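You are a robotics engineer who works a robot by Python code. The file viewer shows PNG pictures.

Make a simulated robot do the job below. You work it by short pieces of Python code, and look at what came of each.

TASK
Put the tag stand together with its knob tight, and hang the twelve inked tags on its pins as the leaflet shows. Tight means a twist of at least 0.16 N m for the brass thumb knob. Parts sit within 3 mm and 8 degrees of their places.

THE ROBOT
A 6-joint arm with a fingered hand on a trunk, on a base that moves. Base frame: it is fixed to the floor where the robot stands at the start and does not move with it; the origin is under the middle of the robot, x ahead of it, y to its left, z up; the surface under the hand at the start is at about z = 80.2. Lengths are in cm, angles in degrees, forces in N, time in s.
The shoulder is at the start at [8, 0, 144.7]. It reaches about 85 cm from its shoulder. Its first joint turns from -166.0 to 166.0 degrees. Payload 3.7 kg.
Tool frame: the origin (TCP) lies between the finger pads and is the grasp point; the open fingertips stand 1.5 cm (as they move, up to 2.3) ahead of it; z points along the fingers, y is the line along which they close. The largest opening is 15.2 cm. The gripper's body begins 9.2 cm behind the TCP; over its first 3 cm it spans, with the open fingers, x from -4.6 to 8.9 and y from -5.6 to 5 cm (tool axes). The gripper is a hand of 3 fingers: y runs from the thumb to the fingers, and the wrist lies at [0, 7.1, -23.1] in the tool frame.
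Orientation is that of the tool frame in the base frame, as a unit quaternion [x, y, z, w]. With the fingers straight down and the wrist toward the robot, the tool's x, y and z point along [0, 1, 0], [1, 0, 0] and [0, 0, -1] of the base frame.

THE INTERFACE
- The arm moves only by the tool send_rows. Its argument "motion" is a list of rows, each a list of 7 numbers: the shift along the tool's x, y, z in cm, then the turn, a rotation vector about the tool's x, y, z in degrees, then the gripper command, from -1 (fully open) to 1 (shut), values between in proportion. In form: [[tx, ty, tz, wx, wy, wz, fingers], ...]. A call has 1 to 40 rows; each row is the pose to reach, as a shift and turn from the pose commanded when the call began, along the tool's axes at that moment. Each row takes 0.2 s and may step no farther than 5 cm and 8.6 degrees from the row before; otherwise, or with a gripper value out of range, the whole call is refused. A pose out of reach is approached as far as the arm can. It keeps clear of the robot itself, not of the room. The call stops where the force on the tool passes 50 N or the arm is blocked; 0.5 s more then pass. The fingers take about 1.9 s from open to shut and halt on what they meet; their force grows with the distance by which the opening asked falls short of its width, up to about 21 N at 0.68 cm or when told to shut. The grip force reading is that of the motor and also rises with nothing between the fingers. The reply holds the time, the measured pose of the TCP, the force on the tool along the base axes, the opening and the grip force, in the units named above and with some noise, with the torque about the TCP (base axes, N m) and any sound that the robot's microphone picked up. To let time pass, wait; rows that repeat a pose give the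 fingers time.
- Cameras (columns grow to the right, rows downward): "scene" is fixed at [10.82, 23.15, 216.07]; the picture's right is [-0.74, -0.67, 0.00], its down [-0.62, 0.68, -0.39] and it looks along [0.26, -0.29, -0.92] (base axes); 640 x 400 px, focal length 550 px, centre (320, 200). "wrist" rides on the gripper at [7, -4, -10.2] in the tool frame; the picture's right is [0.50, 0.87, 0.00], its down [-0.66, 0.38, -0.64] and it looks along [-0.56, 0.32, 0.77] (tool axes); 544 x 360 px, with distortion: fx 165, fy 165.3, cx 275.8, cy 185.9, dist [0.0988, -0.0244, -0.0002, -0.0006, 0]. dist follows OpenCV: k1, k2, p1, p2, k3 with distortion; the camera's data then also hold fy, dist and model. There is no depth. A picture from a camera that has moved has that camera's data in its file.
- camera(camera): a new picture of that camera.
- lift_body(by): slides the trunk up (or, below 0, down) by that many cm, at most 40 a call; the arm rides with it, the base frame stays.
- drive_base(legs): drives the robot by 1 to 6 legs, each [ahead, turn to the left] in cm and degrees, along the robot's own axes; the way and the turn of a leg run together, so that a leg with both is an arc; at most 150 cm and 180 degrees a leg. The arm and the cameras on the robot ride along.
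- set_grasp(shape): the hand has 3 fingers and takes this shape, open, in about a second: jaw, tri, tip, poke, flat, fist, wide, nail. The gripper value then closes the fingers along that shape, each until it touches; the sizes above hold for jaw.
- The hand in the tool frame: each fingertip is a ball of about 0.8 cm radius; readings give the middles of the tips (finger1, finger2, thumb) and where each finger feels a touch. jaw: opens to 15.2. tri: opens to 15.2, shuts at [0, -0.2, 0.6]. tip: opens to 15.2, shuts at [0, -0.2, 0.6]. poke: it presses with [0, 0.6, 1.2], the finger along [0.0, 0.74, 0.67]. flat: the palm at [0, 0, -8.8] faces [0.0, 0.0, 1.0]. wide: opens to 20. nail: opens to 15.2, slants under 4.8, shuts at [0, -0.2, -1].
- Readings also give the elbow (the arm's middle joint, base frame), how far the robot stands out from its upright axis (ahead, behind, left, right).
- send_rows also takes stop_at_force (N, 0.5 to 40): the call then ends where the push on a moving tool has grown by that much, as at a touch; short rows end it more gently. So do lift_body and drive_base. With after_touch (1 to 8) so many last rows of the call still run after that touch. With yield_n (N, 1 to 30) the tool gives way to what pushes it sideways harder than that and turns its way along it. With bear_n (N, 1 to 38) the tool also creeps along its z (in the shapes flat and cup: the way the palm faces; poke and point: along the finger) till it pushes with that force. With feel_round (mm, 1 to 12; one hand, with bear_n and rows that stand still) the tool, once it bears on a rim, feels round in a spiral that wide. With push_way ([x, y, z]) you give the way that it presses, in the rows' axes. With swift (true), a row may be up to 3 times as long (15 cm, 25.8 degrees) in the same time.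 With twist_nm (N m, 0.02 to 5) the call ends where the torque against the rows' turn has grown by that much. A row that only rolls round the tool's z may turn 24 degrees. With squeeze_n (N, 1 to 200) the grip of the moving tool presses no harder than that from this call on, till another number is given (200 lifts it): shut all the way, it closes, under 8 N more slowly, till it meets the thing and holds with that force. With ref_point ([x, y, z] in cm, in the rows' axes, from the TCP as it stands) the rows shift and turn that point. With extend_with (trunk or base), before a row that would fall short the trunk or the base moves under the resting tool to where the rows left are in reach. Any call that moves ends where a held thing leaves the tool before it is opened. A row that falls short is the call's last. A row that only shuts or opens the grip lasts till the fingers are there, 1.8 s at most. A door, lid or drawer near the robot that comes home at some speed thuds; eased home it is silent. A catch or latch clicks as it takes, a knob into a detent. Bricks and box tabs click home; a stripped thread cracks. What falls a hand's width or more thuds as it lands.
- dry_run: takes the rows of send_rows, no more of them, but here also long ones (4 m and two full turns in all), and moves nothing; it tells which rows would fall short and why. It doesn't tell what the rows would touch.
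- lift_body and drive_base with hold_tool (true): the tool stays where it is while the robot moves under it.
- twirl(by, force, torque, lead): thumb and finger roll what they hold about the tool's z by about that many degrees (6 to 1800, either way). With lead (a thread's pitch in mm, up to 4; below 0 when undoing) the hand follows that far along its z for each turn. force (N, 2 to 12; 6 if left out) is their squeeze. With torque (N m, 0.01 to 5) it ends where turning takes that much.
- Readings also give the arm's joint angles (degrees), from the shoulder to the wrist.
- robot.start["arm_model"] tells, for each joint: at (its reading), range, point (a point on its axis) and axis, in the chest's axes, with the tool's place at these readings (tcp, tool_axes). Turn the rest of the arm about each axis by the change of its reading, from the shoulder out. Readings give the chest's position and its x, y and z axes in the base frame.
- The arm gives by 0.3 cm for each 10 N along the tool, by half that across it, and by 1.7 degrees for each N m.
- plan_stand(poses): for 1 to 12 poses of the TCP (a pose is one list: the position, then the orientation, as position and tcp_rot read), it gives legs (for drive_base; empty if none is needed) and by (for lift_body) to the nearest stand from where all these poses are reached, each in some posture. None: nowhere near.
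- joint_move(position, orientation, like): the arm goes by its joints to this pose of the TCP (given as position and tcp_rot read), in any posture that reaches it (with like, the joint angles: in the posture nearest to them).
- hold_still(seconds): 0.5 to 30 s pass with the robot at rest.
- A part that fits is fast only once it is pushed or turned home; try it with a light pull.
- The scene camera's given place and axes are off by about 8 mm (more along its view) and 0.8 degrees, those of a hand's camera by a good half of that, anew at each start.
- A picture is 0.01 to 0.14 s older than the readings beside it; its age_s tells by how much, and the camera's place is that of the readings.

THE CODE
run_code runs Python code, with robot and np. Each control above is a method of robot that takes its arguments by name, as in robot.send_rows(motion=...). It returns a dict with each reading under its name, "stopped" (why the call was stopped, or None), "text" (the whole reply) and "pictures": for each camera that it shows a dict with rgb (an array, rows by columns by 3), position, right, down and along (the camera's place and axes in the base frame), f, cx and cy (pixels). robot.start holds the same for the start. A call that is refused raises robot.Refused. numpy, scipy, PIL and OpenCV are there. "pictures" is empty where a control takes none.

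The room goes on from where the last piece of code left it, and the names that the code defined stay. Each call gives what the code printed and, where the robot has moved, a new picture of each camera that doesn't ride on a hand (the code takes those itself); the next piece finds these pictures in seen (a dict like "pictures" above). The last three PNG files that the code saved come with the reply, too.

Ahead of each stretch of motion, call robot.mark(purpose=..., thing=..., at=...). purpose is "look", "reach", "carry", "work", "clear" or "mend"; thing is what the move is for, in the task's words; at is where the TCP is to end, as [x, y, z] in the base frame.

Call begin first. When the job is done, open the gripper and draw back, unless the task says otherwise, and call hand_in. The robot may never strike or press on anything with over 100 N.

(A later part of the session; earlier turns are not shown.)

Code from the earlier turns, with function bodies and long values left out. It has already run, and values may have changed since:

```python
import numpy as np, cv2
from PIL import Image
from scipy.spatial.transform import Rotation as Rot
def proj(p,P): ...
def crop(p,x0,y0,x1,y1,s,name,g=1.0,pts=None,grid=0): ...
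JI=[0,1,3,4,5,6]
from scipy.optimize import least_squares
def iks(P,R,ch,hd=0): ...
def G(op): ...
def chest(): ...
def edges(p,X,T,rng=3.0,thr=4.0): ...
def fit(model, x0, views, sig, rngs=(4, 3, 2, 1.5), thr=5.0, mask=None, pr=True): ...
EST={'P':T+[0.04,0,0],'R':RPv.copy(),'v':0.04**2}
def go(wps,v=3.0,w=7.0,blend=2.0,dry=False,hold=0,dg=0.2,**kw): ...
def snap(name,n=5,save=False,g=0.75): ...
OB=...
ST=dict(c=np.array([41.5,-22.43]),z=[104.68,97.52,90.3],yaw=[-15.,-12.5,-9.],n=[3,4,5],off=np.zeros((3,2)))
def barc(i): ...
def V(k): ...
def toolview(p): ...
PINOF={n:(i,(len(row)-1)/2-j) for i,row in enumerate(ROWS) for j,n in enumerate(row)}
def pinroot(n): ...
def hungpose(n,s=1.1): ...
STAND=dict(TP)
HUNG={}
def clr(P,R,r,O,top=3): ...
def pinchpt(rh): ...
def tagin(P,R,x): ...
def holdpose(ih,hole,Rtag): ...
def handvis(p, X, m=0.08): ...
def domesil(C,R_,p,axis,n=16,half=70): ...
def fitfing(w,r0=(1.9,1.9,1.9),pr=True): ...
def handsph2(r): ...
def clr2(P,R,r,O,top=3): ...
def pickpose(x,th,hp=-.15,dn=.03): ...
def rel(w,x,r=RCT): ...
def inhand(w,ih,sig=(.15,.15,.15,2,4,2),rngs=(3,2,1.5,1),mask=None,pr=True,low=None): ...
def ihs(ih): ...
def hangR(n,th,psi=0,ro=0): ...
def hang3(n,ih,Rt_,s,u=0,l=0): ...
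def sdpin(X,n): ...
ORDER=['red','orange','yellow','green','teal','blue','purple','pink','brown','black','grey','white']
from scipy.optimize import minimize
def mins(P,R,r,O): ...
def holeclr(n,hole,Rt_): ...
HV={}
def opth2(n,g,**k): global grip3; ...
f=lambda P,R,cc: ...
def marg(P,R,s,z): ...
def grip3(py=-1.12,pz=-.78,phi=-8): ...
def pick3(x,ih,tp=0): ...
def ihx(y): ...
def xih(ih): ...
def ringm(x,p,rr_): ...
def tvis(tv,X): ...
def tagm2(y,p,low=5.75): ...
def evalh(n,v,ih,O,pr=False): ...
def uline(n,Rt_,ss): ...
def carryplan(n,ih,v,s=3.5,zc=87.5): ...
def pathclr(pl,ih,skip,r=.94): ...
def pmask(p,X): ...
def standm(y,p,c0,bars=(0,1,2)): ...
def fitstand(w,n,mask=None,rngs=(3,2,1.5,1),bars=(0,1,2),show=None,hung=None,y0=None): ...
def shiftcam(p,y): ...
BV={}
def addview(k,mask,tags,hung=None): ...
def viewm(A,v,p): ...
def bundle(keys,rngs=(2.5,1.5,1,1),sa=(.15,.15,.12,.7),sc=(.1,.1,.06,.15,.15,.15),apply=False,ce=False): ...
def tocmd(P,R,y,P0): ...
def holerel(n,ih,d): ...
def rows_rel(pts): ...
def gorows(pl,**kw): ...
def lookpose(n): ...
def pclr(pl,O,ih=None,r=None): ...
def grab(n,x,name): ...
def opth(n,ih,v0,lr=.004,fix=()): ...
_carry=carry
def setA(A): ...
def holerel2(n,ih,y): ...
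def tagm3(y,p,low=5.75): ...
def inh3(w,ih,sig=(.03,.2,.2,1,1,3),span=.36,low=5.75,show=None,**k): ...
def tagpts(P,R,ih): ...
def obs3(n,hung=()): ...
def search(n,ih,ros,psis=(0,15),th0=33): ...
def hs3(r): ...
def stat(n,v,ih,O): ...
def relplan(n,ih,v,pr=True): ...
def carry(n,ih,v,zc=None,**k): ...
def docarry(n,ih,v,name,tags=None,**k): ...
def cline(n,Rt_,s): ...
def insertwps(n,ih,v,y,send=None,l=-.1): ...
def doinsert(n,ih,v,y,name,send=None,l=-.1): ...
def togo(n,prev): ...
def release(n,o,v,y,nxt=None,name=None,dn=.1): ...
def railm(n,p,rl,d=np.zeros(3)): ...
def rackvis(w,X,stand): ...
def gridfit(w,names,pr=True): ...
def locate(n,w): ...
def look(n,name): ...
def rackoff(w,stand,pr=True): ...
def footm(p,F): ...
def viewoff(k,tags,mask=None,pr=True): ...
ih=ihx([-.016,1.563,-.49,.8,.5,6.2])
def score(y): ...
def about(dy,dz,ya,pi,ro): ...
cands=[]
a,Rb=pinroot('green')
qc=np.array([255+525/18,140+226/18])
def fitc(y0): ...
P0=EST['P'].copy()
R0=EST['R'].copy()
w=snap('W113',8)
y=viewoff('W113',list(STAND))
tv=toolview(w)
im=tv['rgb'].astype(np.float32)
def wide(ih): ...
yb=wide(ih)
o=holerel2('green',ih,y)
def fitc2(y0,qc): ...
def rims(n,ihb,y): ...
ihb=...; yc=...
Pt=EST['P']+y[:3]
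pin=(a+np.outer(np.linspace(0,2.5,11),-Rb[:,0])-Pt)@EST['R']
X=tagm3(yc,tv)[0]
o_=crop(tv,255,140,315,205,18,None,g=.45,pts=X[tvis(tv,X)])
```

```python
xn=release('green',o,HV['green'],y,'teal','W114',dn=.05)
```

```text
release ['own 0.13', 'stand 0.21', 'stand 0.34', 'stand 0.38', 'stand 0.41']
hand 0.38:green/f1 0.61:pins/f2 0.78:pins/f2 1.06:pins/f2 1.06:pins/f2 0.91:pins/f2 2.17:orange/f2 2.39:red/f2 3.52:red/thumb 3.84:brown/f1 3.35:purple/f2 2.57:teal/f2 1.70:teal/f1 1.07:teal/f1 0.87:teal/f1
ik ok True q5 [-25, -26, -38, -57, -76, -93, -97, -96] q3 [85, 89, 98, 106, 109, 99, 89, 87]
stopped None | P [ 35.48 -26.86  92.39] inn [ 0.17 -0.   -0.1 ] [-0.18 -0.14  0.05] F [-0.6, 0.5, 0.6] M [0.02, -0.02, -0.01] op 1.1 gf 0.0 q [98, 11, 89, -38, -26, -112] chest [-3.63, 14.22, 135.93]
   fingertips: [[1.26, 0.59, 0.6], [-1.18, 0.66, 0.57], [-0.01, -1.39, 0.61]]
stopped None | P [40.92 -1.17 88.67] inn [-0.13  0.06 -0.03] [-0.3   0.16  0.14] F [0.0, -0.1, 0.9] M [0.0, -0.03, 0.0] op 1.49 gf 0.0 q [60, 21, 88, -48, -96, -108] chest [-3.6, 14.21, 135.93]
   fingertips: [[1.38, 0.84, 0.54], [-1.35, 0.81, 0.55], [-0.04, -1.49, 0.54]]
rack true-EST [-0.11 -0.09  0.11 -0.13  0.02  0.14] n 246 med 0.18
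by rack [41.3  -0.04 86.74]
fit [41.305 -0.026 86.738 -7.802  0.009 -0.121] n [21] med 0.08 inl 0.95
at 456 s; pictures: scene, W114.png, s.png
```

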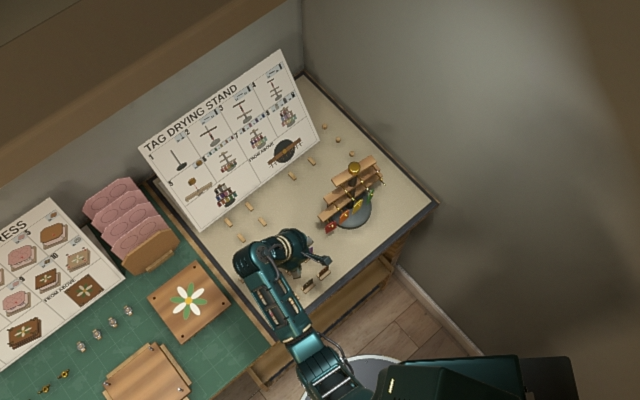

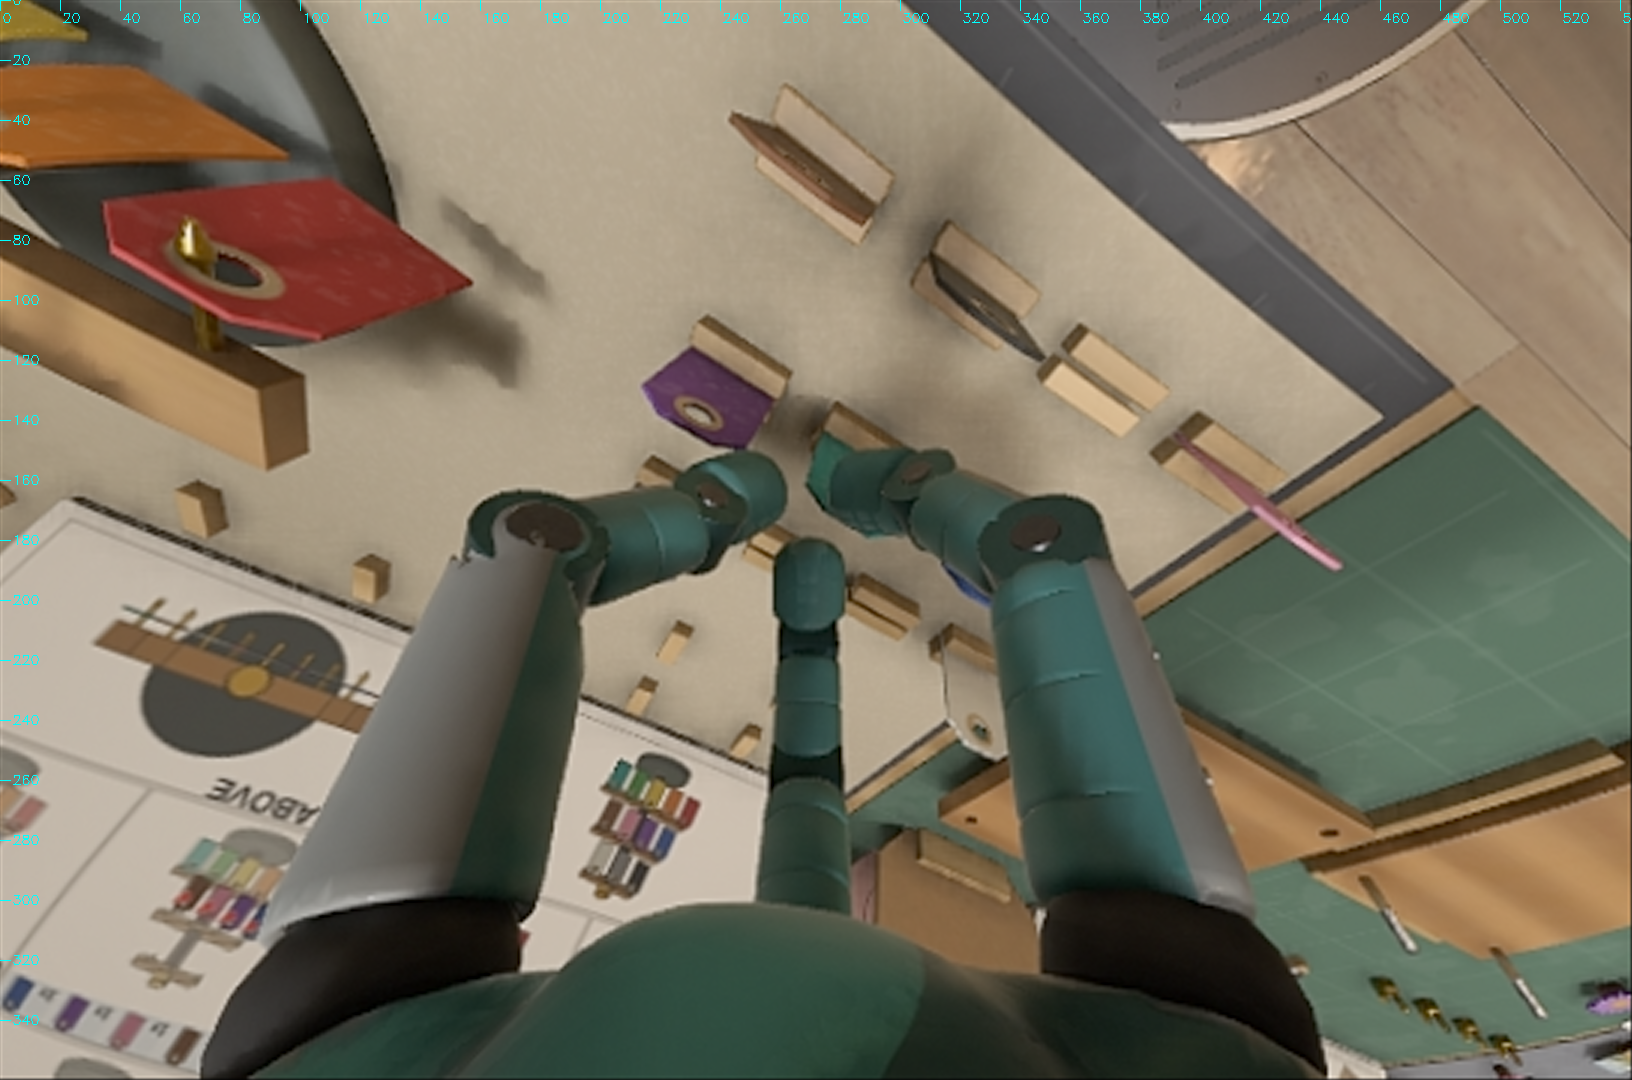

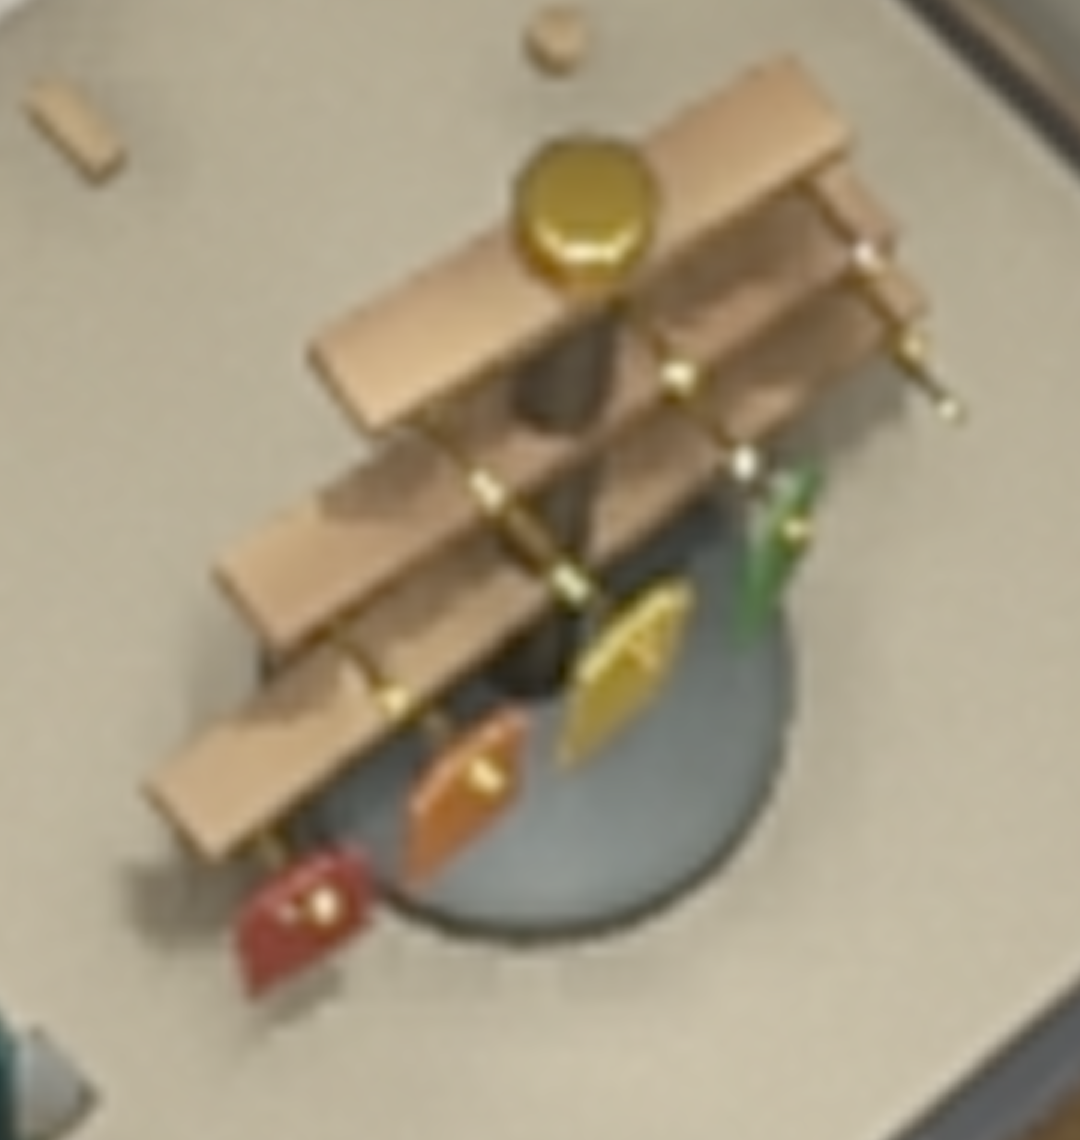

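```python
xg=hungpose('green',1.7); xg[3]+=45; HUNG['green']=xg
ih=grab('teal',xn,'W115')
SG=search('teal',ih,(-10,-4,3,25,32,40),psis=(0,20),th0=33)
```

```text
room [(0.01, 'purple/thumb'), (0.42, 'teal/f1'), (2.33, 'black/f1')] [(2.62, 'black/f1'), (2.75, 'rails/f1'), (3.34, 'blue/f1')]
stopped None | P [41.11 -1.61 86.6 ] inn [ 0.04 -0.15  0.04] [0.37 0.1  0.18] F [0.1, -0.2, 0.6] M [-0.01, 0.02, -0.01] op 0.33 gf 0.1 q [61, 21, 84, -47, -93, -106] chest [-3.6, 14.2, 135.93]
   mean force: [0.06, -0.16, 0.1] | fingertips: [[0.83, 0.5, 0.63], [-0.84, 0.53, 0.69], [0.0, -0.93, 0.63]]
grid [ 0.04 -0.04] score 4.89
fit [-0.016  1.446 -0.458  0.087  0.037  9.126] n [49] med 0.19 inl 0.86
pinch on tag [-0.02 -1.14 -0.79] margin 0.32 hole [-0.02  1.61  0.56]
teal [ 43.64   1.2  -10.     1.48] tilt 44 [('hole', 0.1), ('head', 0.11), ('own', 0.11), ('stand', 0.12), ('p_brown', 0.5)] [[110, 33, 60, 11, -38, -137]]
teal [45.92  6.25 -4.    1.45] tilt 46 [('hole', 0.08), ('head', 0.12), ('stand', 0.13), ('own', 0.13), ('p_brown', 0.16)] [[110, 30, 62, 14, -33, -140]]
teal [49.15 14.75  3.    1.43] tilt 51 [('hole', 0.05), ('head', 0.12), ('p_brown', 0.13), ('stand', 0.13), ('own', 0.19)] [[112, 29, 61, 28, -27, -155]]
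teal [25.65 21.8  25.    1.51] tilt 33 [('head', 0.14), ('own', 0.14), ('stand', 0.15), ('hole', 0.16), ('p_brown', 0.24)] [[100, 22, 73, -37, -25, -116]]
teal [24.34 27.19 32.    1.47] tilt 36 [('hole', 0.15), ('own', 0.16), ('head', 0.16), ('stand', 0.17), ('p_pink', 0.27)] [[100, 20, 73, -50, -17, -105]]
teal [20.88 32.32 40.    1.44] tilt 38 [('hole', 0.13), ('own', 0.18), ('head', 0.18), ('stand', 0.19), ('p_pink', 0.23)] [[99, 18, 71, -93, -12, -66]]
at 458 s; pictures: scene, c.png
```

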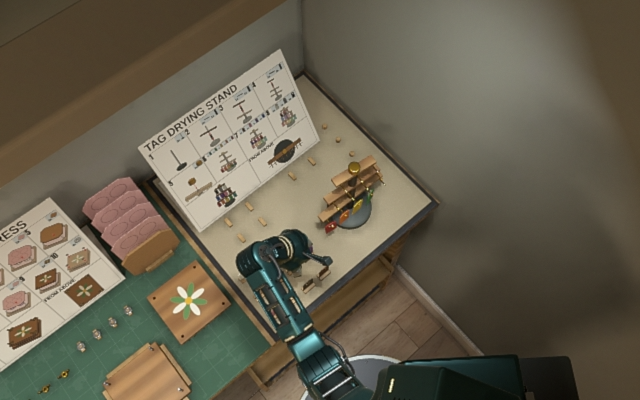

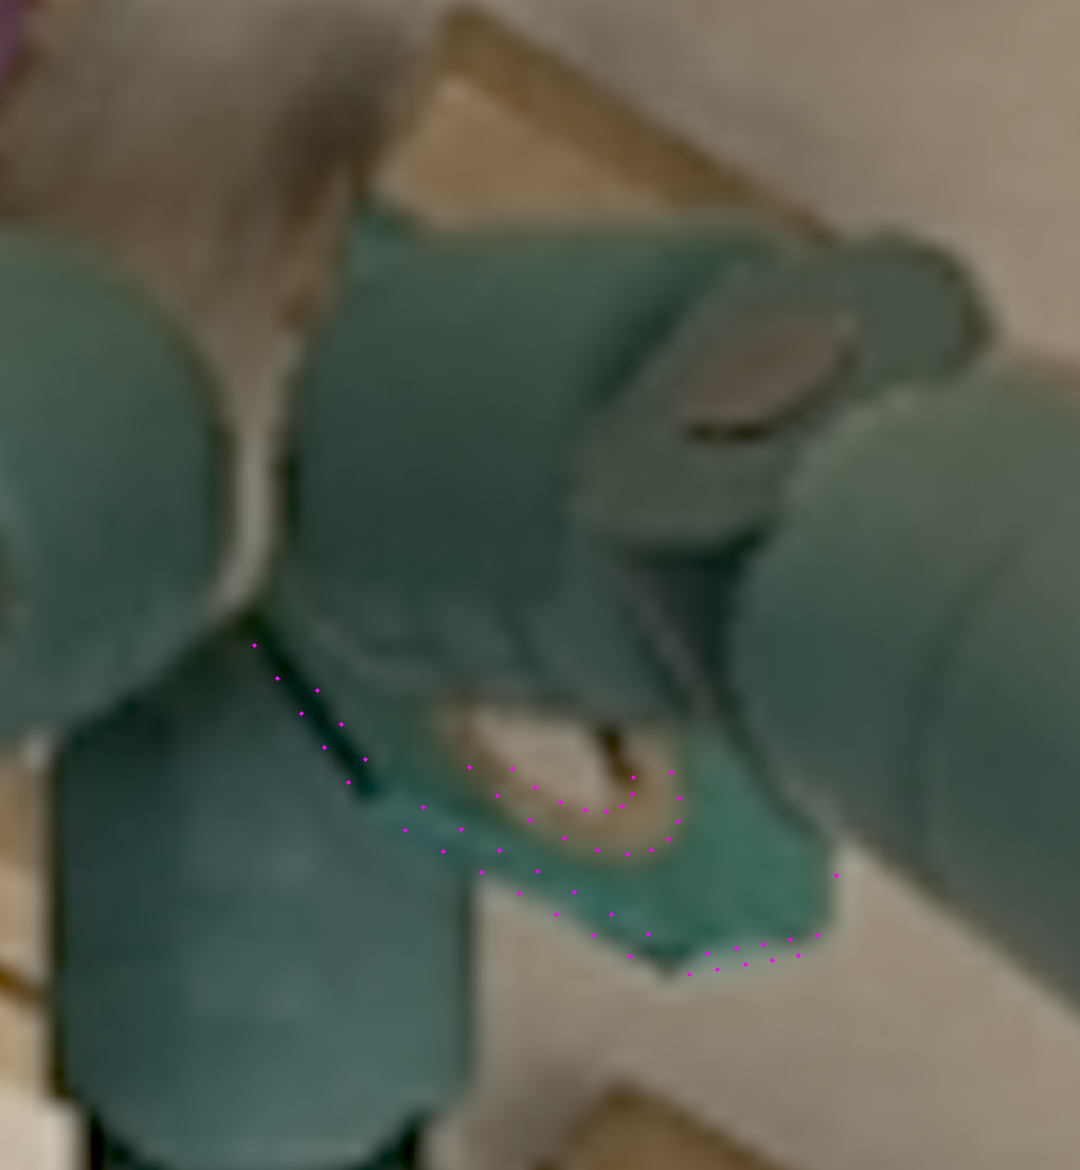

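```python
r=gorows([(EST['P'].copy(),EST['R'].copy(),G(.04))]*3,squeeze_n=1.7)
w=snap('W116',5); ih=inh3(w,ih,low=4.3,span=.2,show='c.png')
```

```text
stopped None | P [41.12 -1.63 86.61] inn [ 0.01 -0.06  0.01] [0.19 0.05 0.09] F [0.1, -0.5, 0.1] M [0.0, -0.01, 0.01] op 0.18 gf 2.4 q [61, 21, 84, -47, -93, -106] chest [-3.6, 14.21, 135.93]
   mean force: [-0.05, 0.01, 0.17] | fingertips: [[0.83, 0.54, 0.58], [-0.87, 0.48, 0.59], [-0.02, -0.8, 0.55]] | touch: [[-0.01, 0.4, 0.62], [-0.16, 0.31, 0.6], [-0.02, -0.16, 0.51]]
grid [-0.04 -0.08] score 4.89
fit [-0.015  1.447 -0.53   0.592  0.13   7.359] n [53] med 0.19 inl 0.85
pinch on tag [-0.02 -1.12 -0.89] margin 0.41 hole [-0.01  1.58  0.49]
at 459 s; pictures: scene, c.png
```

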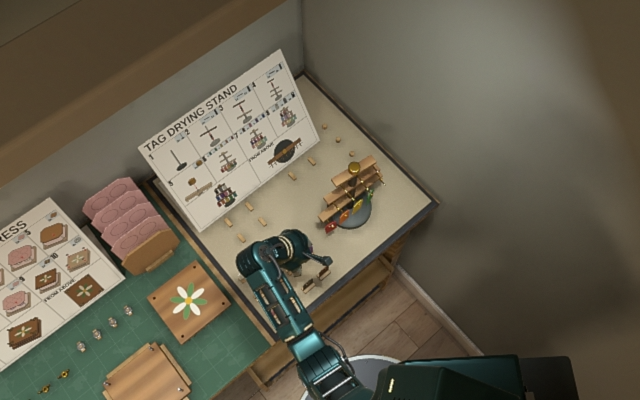

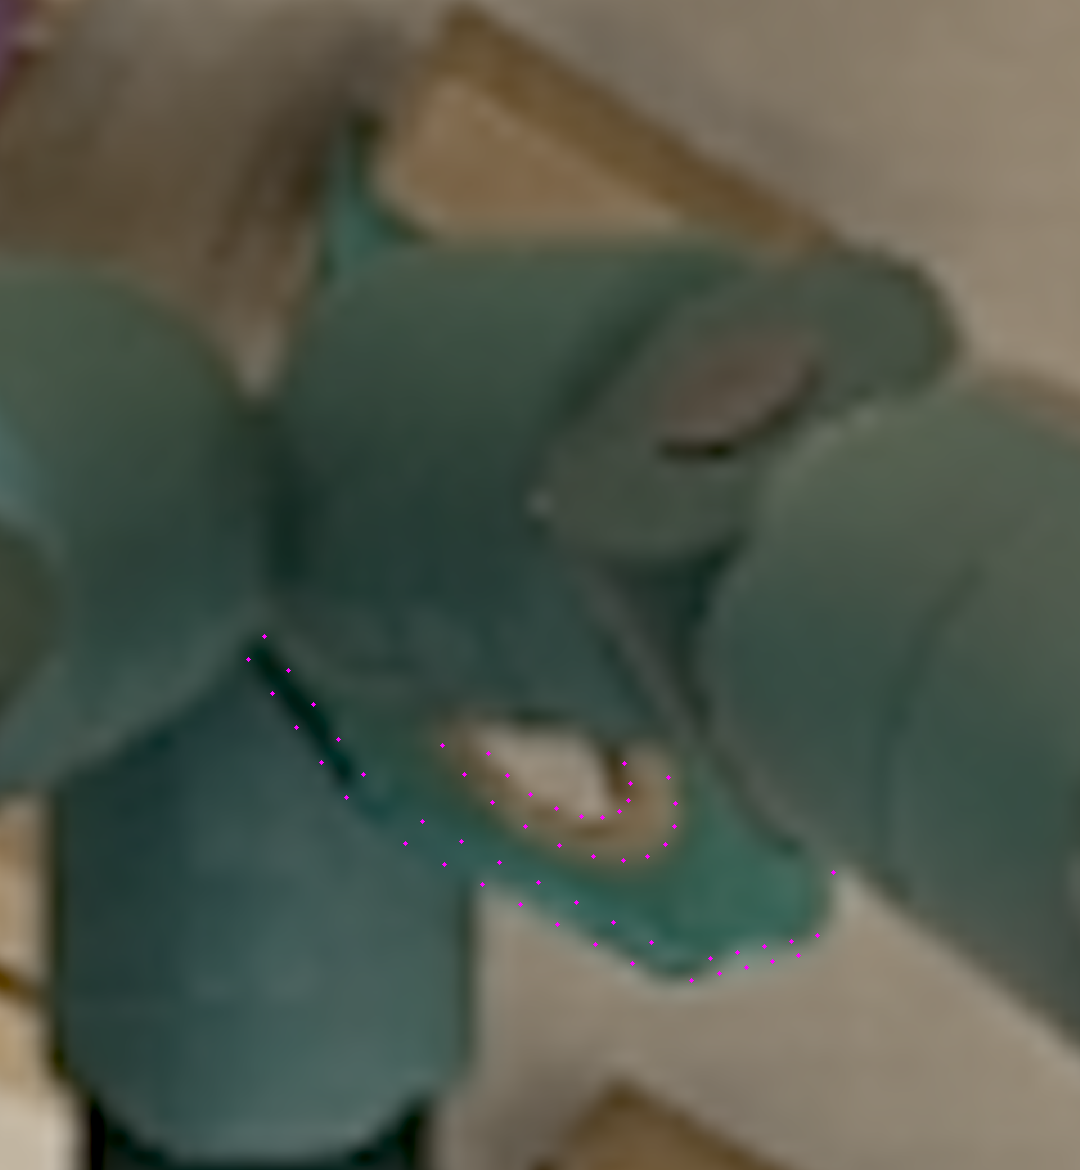

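```python
SG=search('teal',ih,(25,),psis=(20,),th0=25)
v=relplan('teal',ih,SG[25]); HV['teal']=v
_c2=_carry
def _carry(n,ih,v,zc=87.4,sq=4.7):
    wps,vv=_c2(n,ih,v,zc=zc,sq=sq); Nb=pinroot(n)[1][:,0]
    if (ST['n'][PINOF[n][0]]-1)/2-PINOF[n][1]>1.5: wps[2]=(wps[2][0]-Nb*.8,*wps[2][1:]); wps[3]=(wps[3][0]-Nb*.4,*wps[3][1:])
    return wps,vv
ih2,y=docarry('teal',ih,v,'W117')
```

```text
teal [23.86 21.32 25.    1.57] tilt 32 [('stand', 0.09), ('head', 0.09), ('p_brown', 0.11), ('own', 0.14), ('hole', 0.17)] [[100, 23, 73, -34, -27, -119]]
d1 [-0.31 -0.03  0.15] d2 [-0.13 -0.04  0.62] ['p_brown 0.11', 'stand -0.01', 'stand -0.14', 'p_brown 0.02'] [ 0.04  0.04 -0.12  0.12]
hand 0.27:purple/thumb 0.74:purple/thumb 1.76:purple/thumb 3.49:purple/thumb 5.04:purple/thumb 5.60:purple/f2 5.42:brown/f1 5.81:brown/f1 5.40:red/f2 4.92:pins/f2 4.04:pins/f2 3.54:pins/f2 3.47:pins/f2 3.43:green/f2 3.11:pins/f2 3.19:pins/f2 2.53:pins/f2 1.69:pins/f2 1.11:pins/f2 0.91:pins/f2
tag -0.54:rails -0.19:rails 1.32:rails 1.71:purple 1.82:purple 2.19:purple 3.03:purple 2.74:brown 3.78:pins 3.61:orange 3.64:orange 3.15:yellow 2.78:green 2.55:green 3.08:green 3.53:pins 3.40:pins 2.64:pins 2.14:pins 1.92:pins
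ik ok True q5 [-93, -96, -98, -85, -66, -54, -44, -34, -28, -27] q3 [84, 89, 100, 112, 116, 111, 102, 91, 82, 79]
stopped None | P [ 33.85 -31.47  90.85] inn [-0.12 -0.01 -0.2 ] [-0.04 -0.13 -0.29] F [1.6, -0.3, 0.5] M [0.03, 0.01, 0.0] op 0.19 gf 1.3 q [103, 19, 79, -27, -27, -126] chest [-3.59, 14.17, 135.93]
   fingertips: [[0.83, 0.54, 0.58], [-0.87, 0.48, 0.59], [-0.02, -0.8, 0.55]] | touch: [[0.04, 0.34, 0.66], [-0.1, 0.33, 0.62], [0.05, -0.11, 0.51]]
grid [0.   0.04] score 6.22
fit [-0.011  1.528 -0.488  0.504  0.783  4.054] n [58] med 0.2 inl 0.84
pinch on tag [-0.01 -1.14 -0.91] margin 0.4 hole [0.   1.6  0.54]
W117 true-EST [ 0.06  0.04 -0.03  0.11 -0.07 -0.03] n 77 med 0.2 sd [0.05 0.02 0.02]
hole s,left,up [ 4.73  0.02 -0.21]
at 463 s; pictures: scene, W117.png, c.png
```

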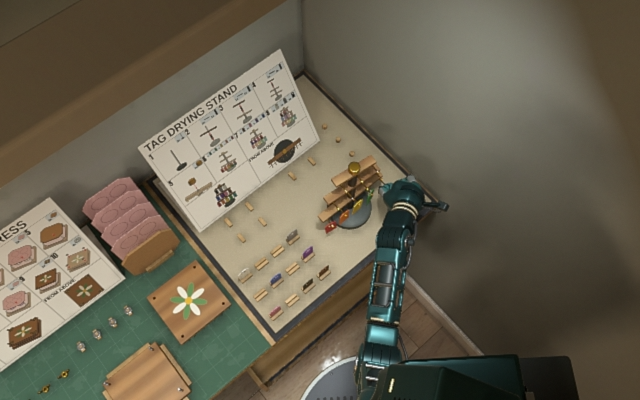

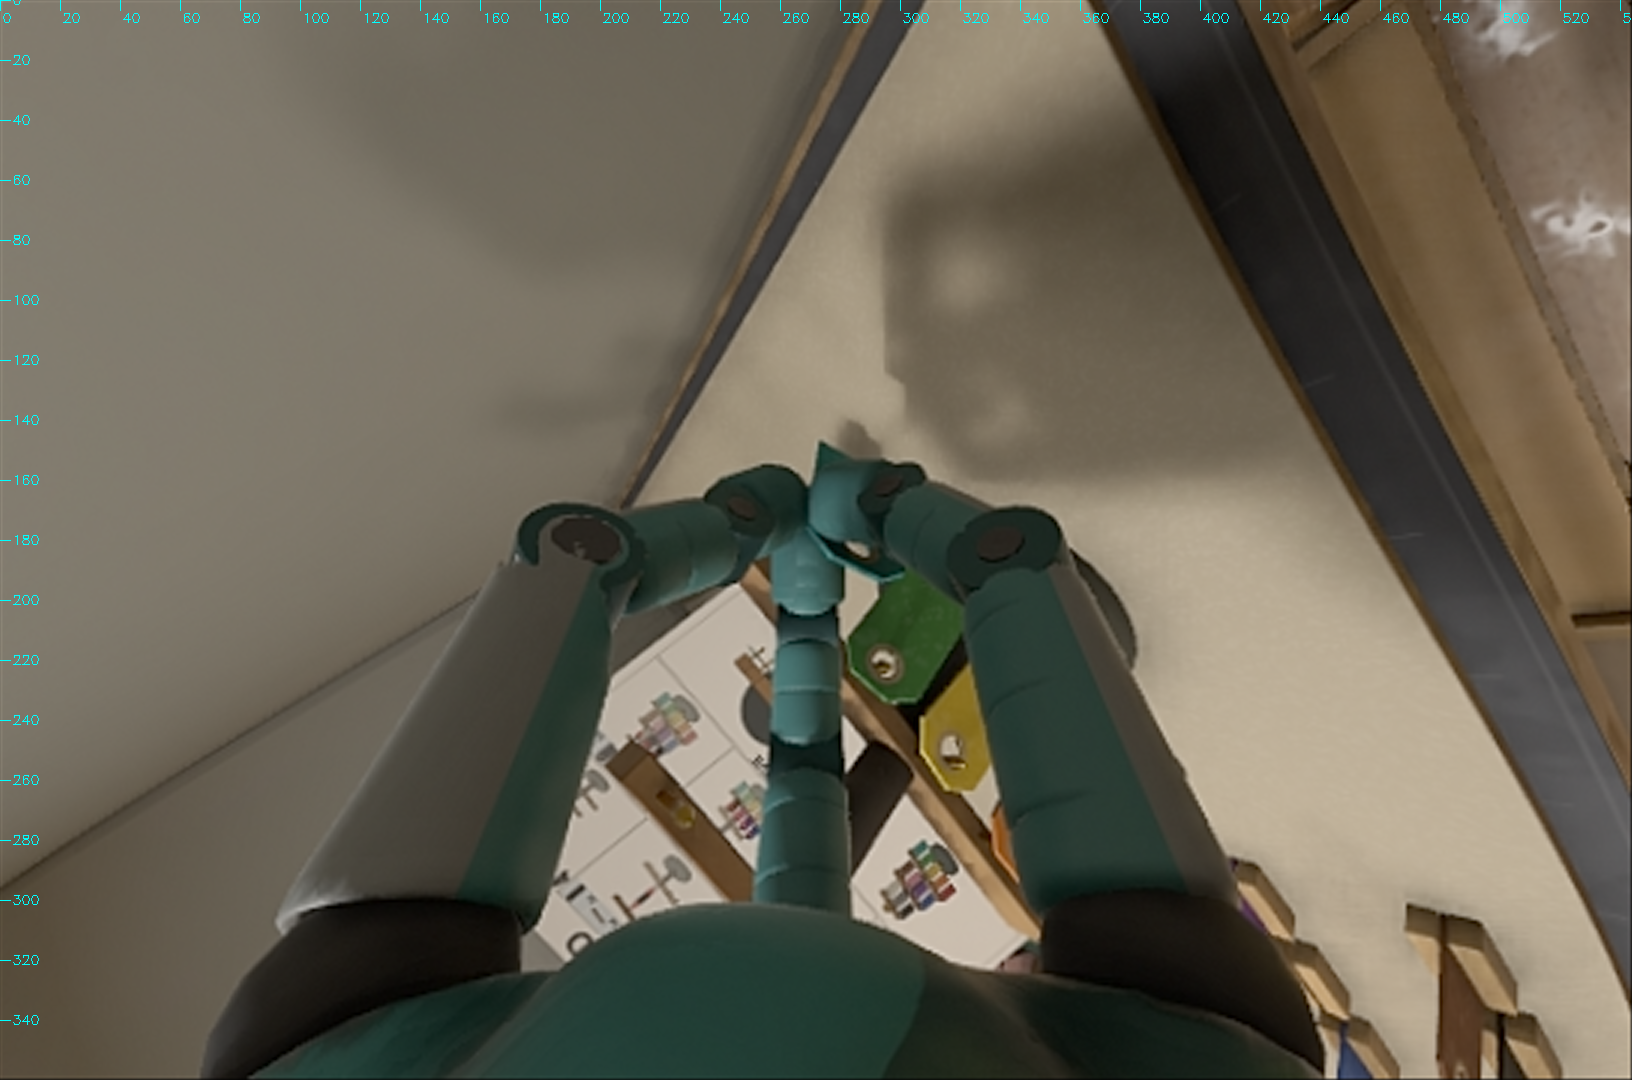

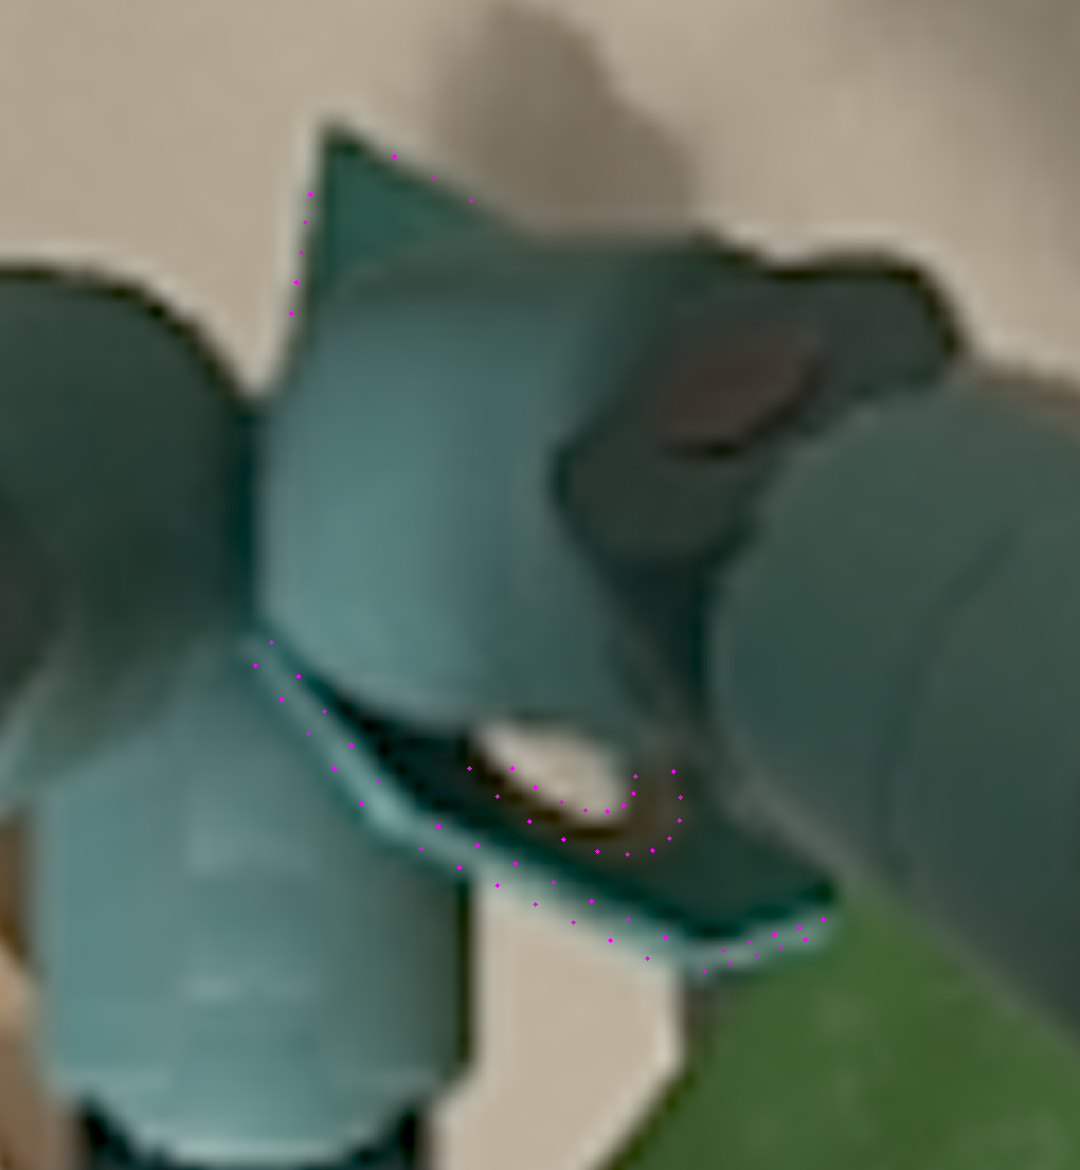

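```python
ih=ihx([-.012,1.52,-.495,.4,.6,4.3]); O=obs3('teal',ORDER[:4]); O.pop('wall'); c,h=chest()
for th,ps,ro,s in[(27,22,27,1.5),(29,22,27,1.48),(26,24,30,1.49),(28,24,30,1.47),(23,24,34,1.5),(25,25,34,1.48),(20,24,40,1.52)]:
    vv_=[th,ps,ro,s]; m,t=stat('teal',vv_,ih,O); P,R=hang3('teal',ih,hangR('teal',th,ps,ro),s)
    print(vv_,'tilt %.0f'%t,[(k,round(float(x),2)) for k,x in sorted(m.items(),key=lambda a:a[1])[:5]],[np.round(q[JI]).astype(int).tolist() for q in iks(P,R,c,h) if q[5]<0],clr(P,R,.94,{'wall':OB['wall']}))
    relplan('teal',ih,vv_)
```

```text
[27, 22, 27, 1.5] tilt 34 [('p_brown', -0.15), ('stand', 0.09), ('own', 0.13), ('head', 0.14), ('hole', 0.15)] [[101, 23, 73, -26, -25, -124]] [(6.03, 'wall/cam')]
d1 [-0.31  0.2   0.15] d2 [-0.13  0.17  0.64] ['p_brown 0.11', 'stand 0.11', 'stand -0.03', 'p_brown 0.26'] [0.14 0.14 0.01 0.08]
[29, 22, 27, 1.48] tilt 36 [('p_brown', -0.19), ('stand', 0.11), ('own', 0.12), ('hole', 0.15), ('head', 0.15)] [[102, 23, 73, -24, -24, -124]] [(5.93, 'wall/cam')]
d1 [-0.31  0.23  0.15] d2 [-0.13  0.18  0.7 ] ['p_brown 0.08', 'p_brown 0.10', 'stand 0.05', 'p_brown 0.23'] [0.22 0.22 0.1  0.15]
[26, 24, 30, 1.49] tilt 35 [('stand', 0.1), ('own', 0.14), ('head', 0.15), ('hole', 0.15), ('p_brown', 0.22)] [[101, 22, 73, -30, -22, -121]] [(6.28, 'wall/cam')]
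d1 [-0.31  0.07  0.22] d2 [-0.13  0.07  0.68] ['stand 0.24', 'stand 0.21', 'stand 0.05', 'p_brown 0.33'] [0.27 0.27 0.08 0.25]
[28, 24, 30, 1.47] tilt 36 [('stand', 0.11), ('own', 0.13), ('hole', 0.14), ('head', 0.16), ('p_brown', 0.17)] [[102, 22, 73, -28, -21, -121]] [(6.18, 'wall/cam')]
d1 [-0.31  0.09  0.25] d2 [-0.13  0.17  0.69] ['own 0.23', 'stand 0.25', 'stand 0.13', 'p_brown 0.38'] [0.34 0.34 0.16 0.28]
[23, 24, 34, 1.5] tilt 33 [('stand', 0.12), ('own', 0.13), ('head', 0.15), ('hole', 0.16), ('p_pink', 0.24)] [[99, 21, 73, -47, -22, -108]] [(7.21, 'wall/thumb')]
d1 [-0.31 -0.18  0.26] d2 [-0.13 -0.29  0.59] ['stand 0.27', 'stand 0.26', 'stand 0.13', 'p_brown 0.29'] [0.24 0.26 0.14 0.4 ]
[25, 25, 34, 1.48] tilt 35 [('own', 0.13), ('stand', 0.13), ('hole', 0.15), ('head', 0.16), ('p_pink', 0.48)] [[100, 21, 73, -43, -19, -110]] [(6.95, 'wall/cam')]
d1 [-0.31 -0.16  0.26] d2 [-0.13 -0.16  0.67] ['stand 0.29', 'stand 0.36', 'stand 0.16', 'p_brown 0.34'] [0.34 0.35 0.18 0.44]
[20, 24, 40, 1.52] tilt 31 [('p_pink', -0.58), ('own', 0.11), ('head', 0.14), ('hole', 0.17), ('stand', 0.18)] [[96, 20, 72, -72, -22, -86]] [(7.95, 'wall/thumb')]
d1 [-0.15 -0.85  0.62] d2 [-0.13 -0.15  0.25] ['p_pink 0.15', 'stand 0.22', 'stand 0.19', 'p_brown 0.49'] [0.42 0.48 0.37 0.65]
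at 463 s; pictures: none, as the robot has not moved
```

```python
v=relplan('teal',ih,[26.5,24,33,1.49]); HV['teal']=v
def approach(n,ih,v,y,name,l=-.04,s=2.95):
    Rt_=hangR(n,*v[:3]); t=np.arccos(Rt_[:,0]@pinroot(n)[1][:,0]); z1,_=cline(n,Rt_,2.0+.44*np.sin(t)); P0=EST['P'].copy()
    wps=[(*tocmd(*hang3(n,ih,Rt_,s_,z1[1],z1[0]+l),y,P0),None) for s_ in(s+.9,s)]
    r=go(wps,v=[.5,.45],w=3.5,blend=1,stop_at_force=2.5)
    w=snap(name,6); ih2=inh3(w,ih,show='c.png',span=.08); y=viewoff(name,list(STAND)); holerel2(n,ih2,y); print('want',np.round(z1,2)); return ih2,y
def insertwps(n,ih,v,y,send=None,l=0):
    Rt_=hangR(n,*v[:3]); t=np.arccos(Rt_[:,0]@pinroot(n)[1][:,0]); k=.44*np.sin(t); P0=EST['P'].copy(); send=v[3] if send is None else send
    (z1,m1),(z2,m2)=cline(n,Rt_,1.95+k+.05),cline(n,Rt_,1.95-k-.03); z2=z2*1.4
    pts=[(2.7,*z1),(1.95+k,*z1),(max(1.95-k+.05,send+.05),*z2),(send,*z2)]; print(np.round(pts,2).tolist(),round(m1,2),round(m2,2))
    return [(*tocmd(*hang3(n,ih,Rt_,s,u,l_+l),y,P0),None) for s,l_,u in pts]
def doinsert(n,ih,v,y,name,send=None,l=0):
    global tv,im
    r=go(insertwps(n,ih,v,y,send,l),v=[.25,.3,.22,.2],blend=1,hold=1,stop_at_force=2.5)
    w=snap(name,6,True); ih2=inh3(w,ih,show='c.png',sig=(.04,.1,.1,2,2,3),span=.12); y=viewoff(name,list(STAND)); holerel2(n,ih2,y); rims(n,ih2,y); return holerel2(n,ih,y),y
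ih2,y=approach('teal',ih,v,y,'W118')
X=np.vstack([viewm(np.array([[*barc(i),ST['yaw'][i]] for i in range(3)]),BV['W118'],V('W118'))[0][BV['W118']['ok']]])
crop(shiftcam(V('W118'),y),170,130,400,330,7,'d.png',g=.6,pts=X)
```

```text
d1 [-0.31 -0.06  0.25] d2 [-0.13 -0.06  0.69] ['stand 0.31', 'stand 0.32', 'stand 0.14', 'p_brown 0.35'] [0.36 0.36 0.16 0.4 ]
stopped None | P [ 35.56 -31.79  91.13] inn [ 0.03 -0.01  0.23] [0.08 0.24 0.17] F [-0.2, 0.2, 0.5] M [-0.05, 0.0, 0.02] op 0.19 gf 1.3 q [102, 19, 76, -34, -20, -117] chest [-3.58, 14.2, 135.93]
   fingertips: [[0.83, 0.54, 0.58], [-0.87, 0.48, 0.59], [-0.02, -0.8, 0.55]] | touch: [[0.1, 0.26, 0.57], [-0.04, 0.25, 0.55], [0.06, -0.1, 0.47]]
grid [0.   0.04] score 7.65
fit [-0.016  1.536 -0.479  0.421  0.905  3.868] n [52] med 0.13 inl 0.88
pinch on tag [-0.01 -1.15 -0.9 ] margin 0.39 hole [0.   1.61 0.55]
W118 true-EST [-0.   -0.03  0.07  0.04 -0.03 -0.03] n 77 med 0.2 sd [0.04 0.02 0.01]
hole s,left,up [ 2.98 -0.17  0.1 ]
want [-0.05 -0.09]
at 465 s; pictures: scene, c.png, d.png
```

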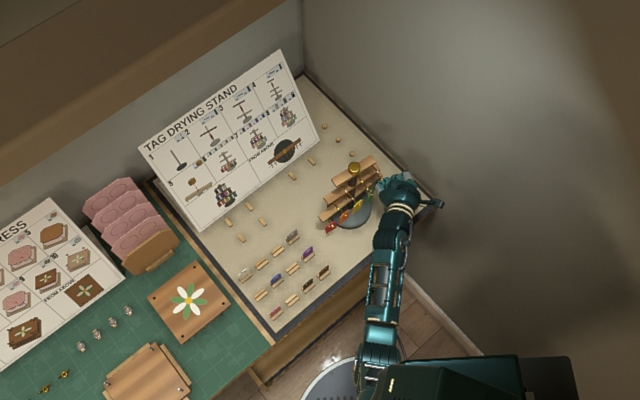

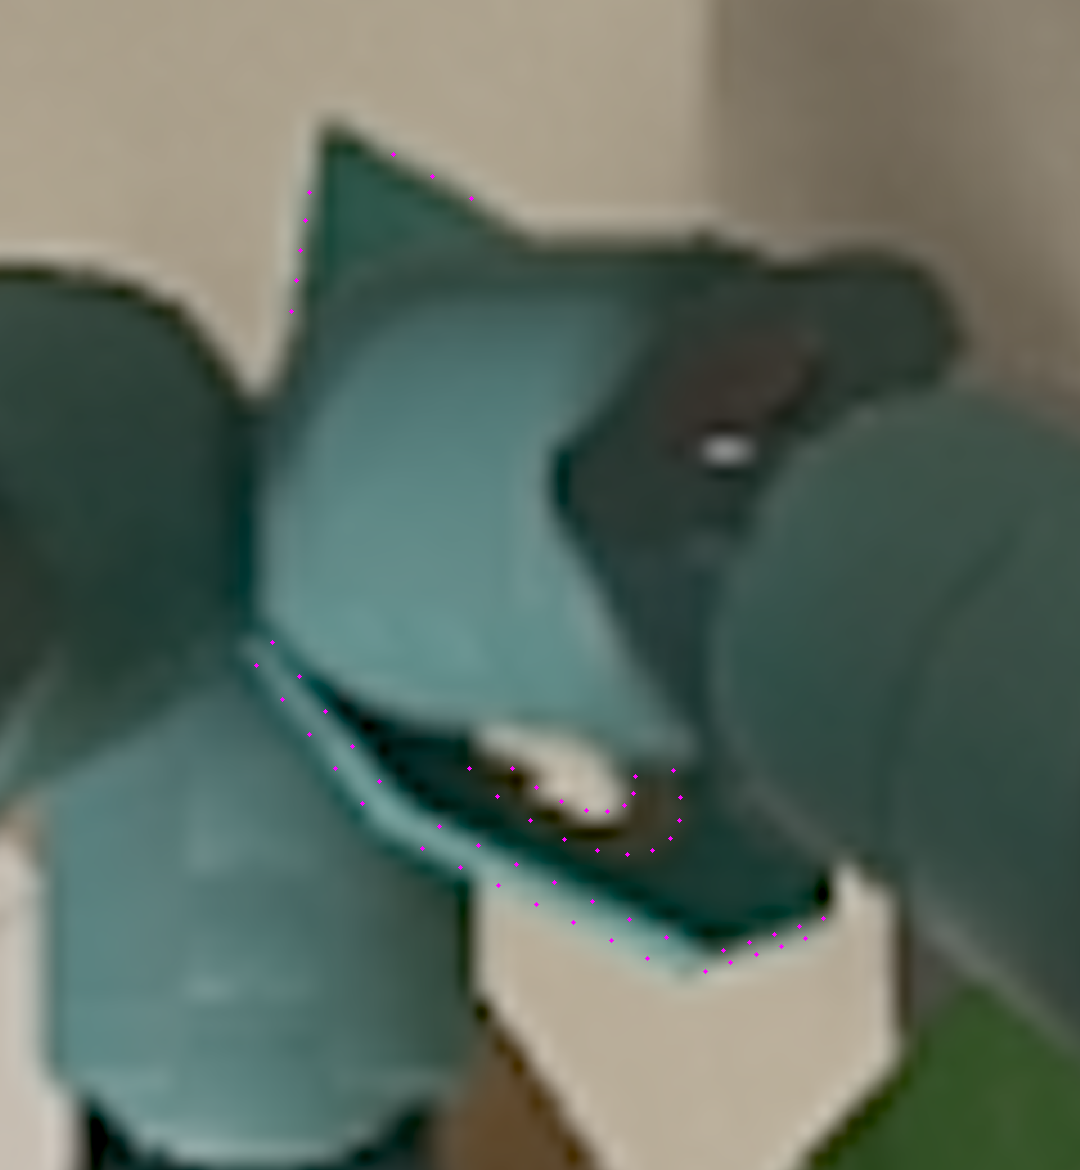

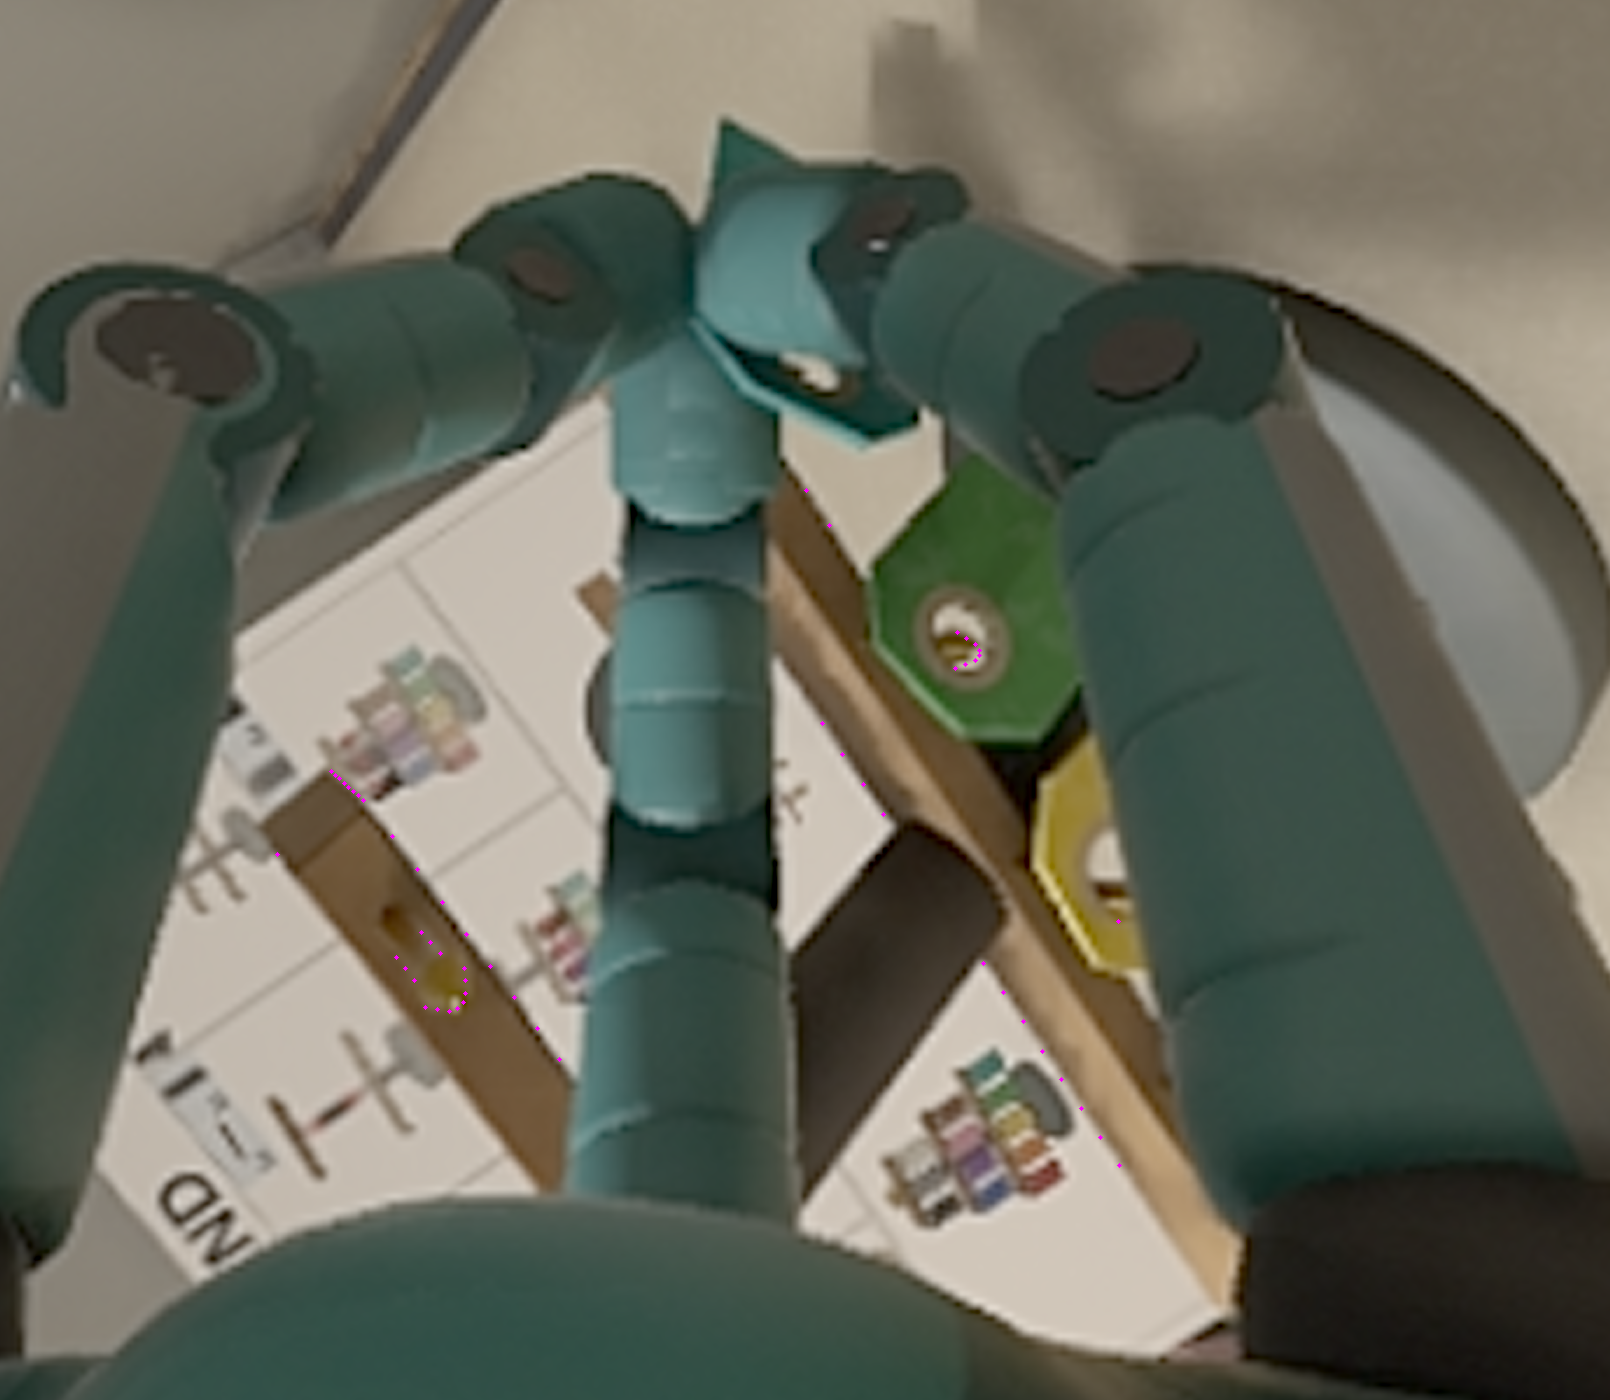

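```python
import inspect,time
o,y=doinsert('teal',ih,HV['teal'],y,'W119'); print(o,y)
```

```text
[[2.7, -0.05, -0.09], [2.2, -0.05, -0.09], [1.75, 0.03, 0.07], [1.49, 0.03, 0.07]] 0.16 0.12
stopped None | P [ 37.05 -31.76  91.05] inn [-0.05  0.14 -0.07] [0.04 0.16 0.18] F [-0.1, -0.3, 0.2] M [0.01, -0.02, 0.03] op 0.19 gf 1.8 q [100, 21, 74, -40, -20, -111] chest [-3.6, 14.19, 135.93]
   fingertips: [[0.83, 0.54, 0.58], [-0.87, 0.48, 0.59], [-0.02, -0.8, 0.55]] | touch: [[0.04, 0.28, 0.56], [-0.13, 0.3, 0.58], [-0.09, -0.13, 0.5]]
grid [0.   0.04] score 7.88
fit [-0.019  1.538 -0.479  0.294  0.922  3.792] n [57] med 0.18 inl 0.89
pinch on tag [-0.01 -1.15 -0.9 ] margin 0.39 hole [-0.    1.61  0.55]
W119 true-EST [-0.03 -0.01  0.07 -0.08 -0.06 -0.04] n 83 med 0.21 sd [0.03 0.02 0.01]
hole s,left,up [1.53 0.1  0.02]
tilt 35 clear 0.08 at s,l,u [ 1.23 -0.2  -0.12] rim s 1.22..1.85 nearest rim l,u [0.32 0.25] normal [0.82 0.36 0.44]
hole s,left,up [1.54 0.1  0.04]
[1.54345767 0.09627913 0.04062007] [-0.02566831 -0.01224813  0.07200895 -0.07534408 -0.05775138 -0.03895966]
at 467 s; pictures: scene, W119.png, c.png
```

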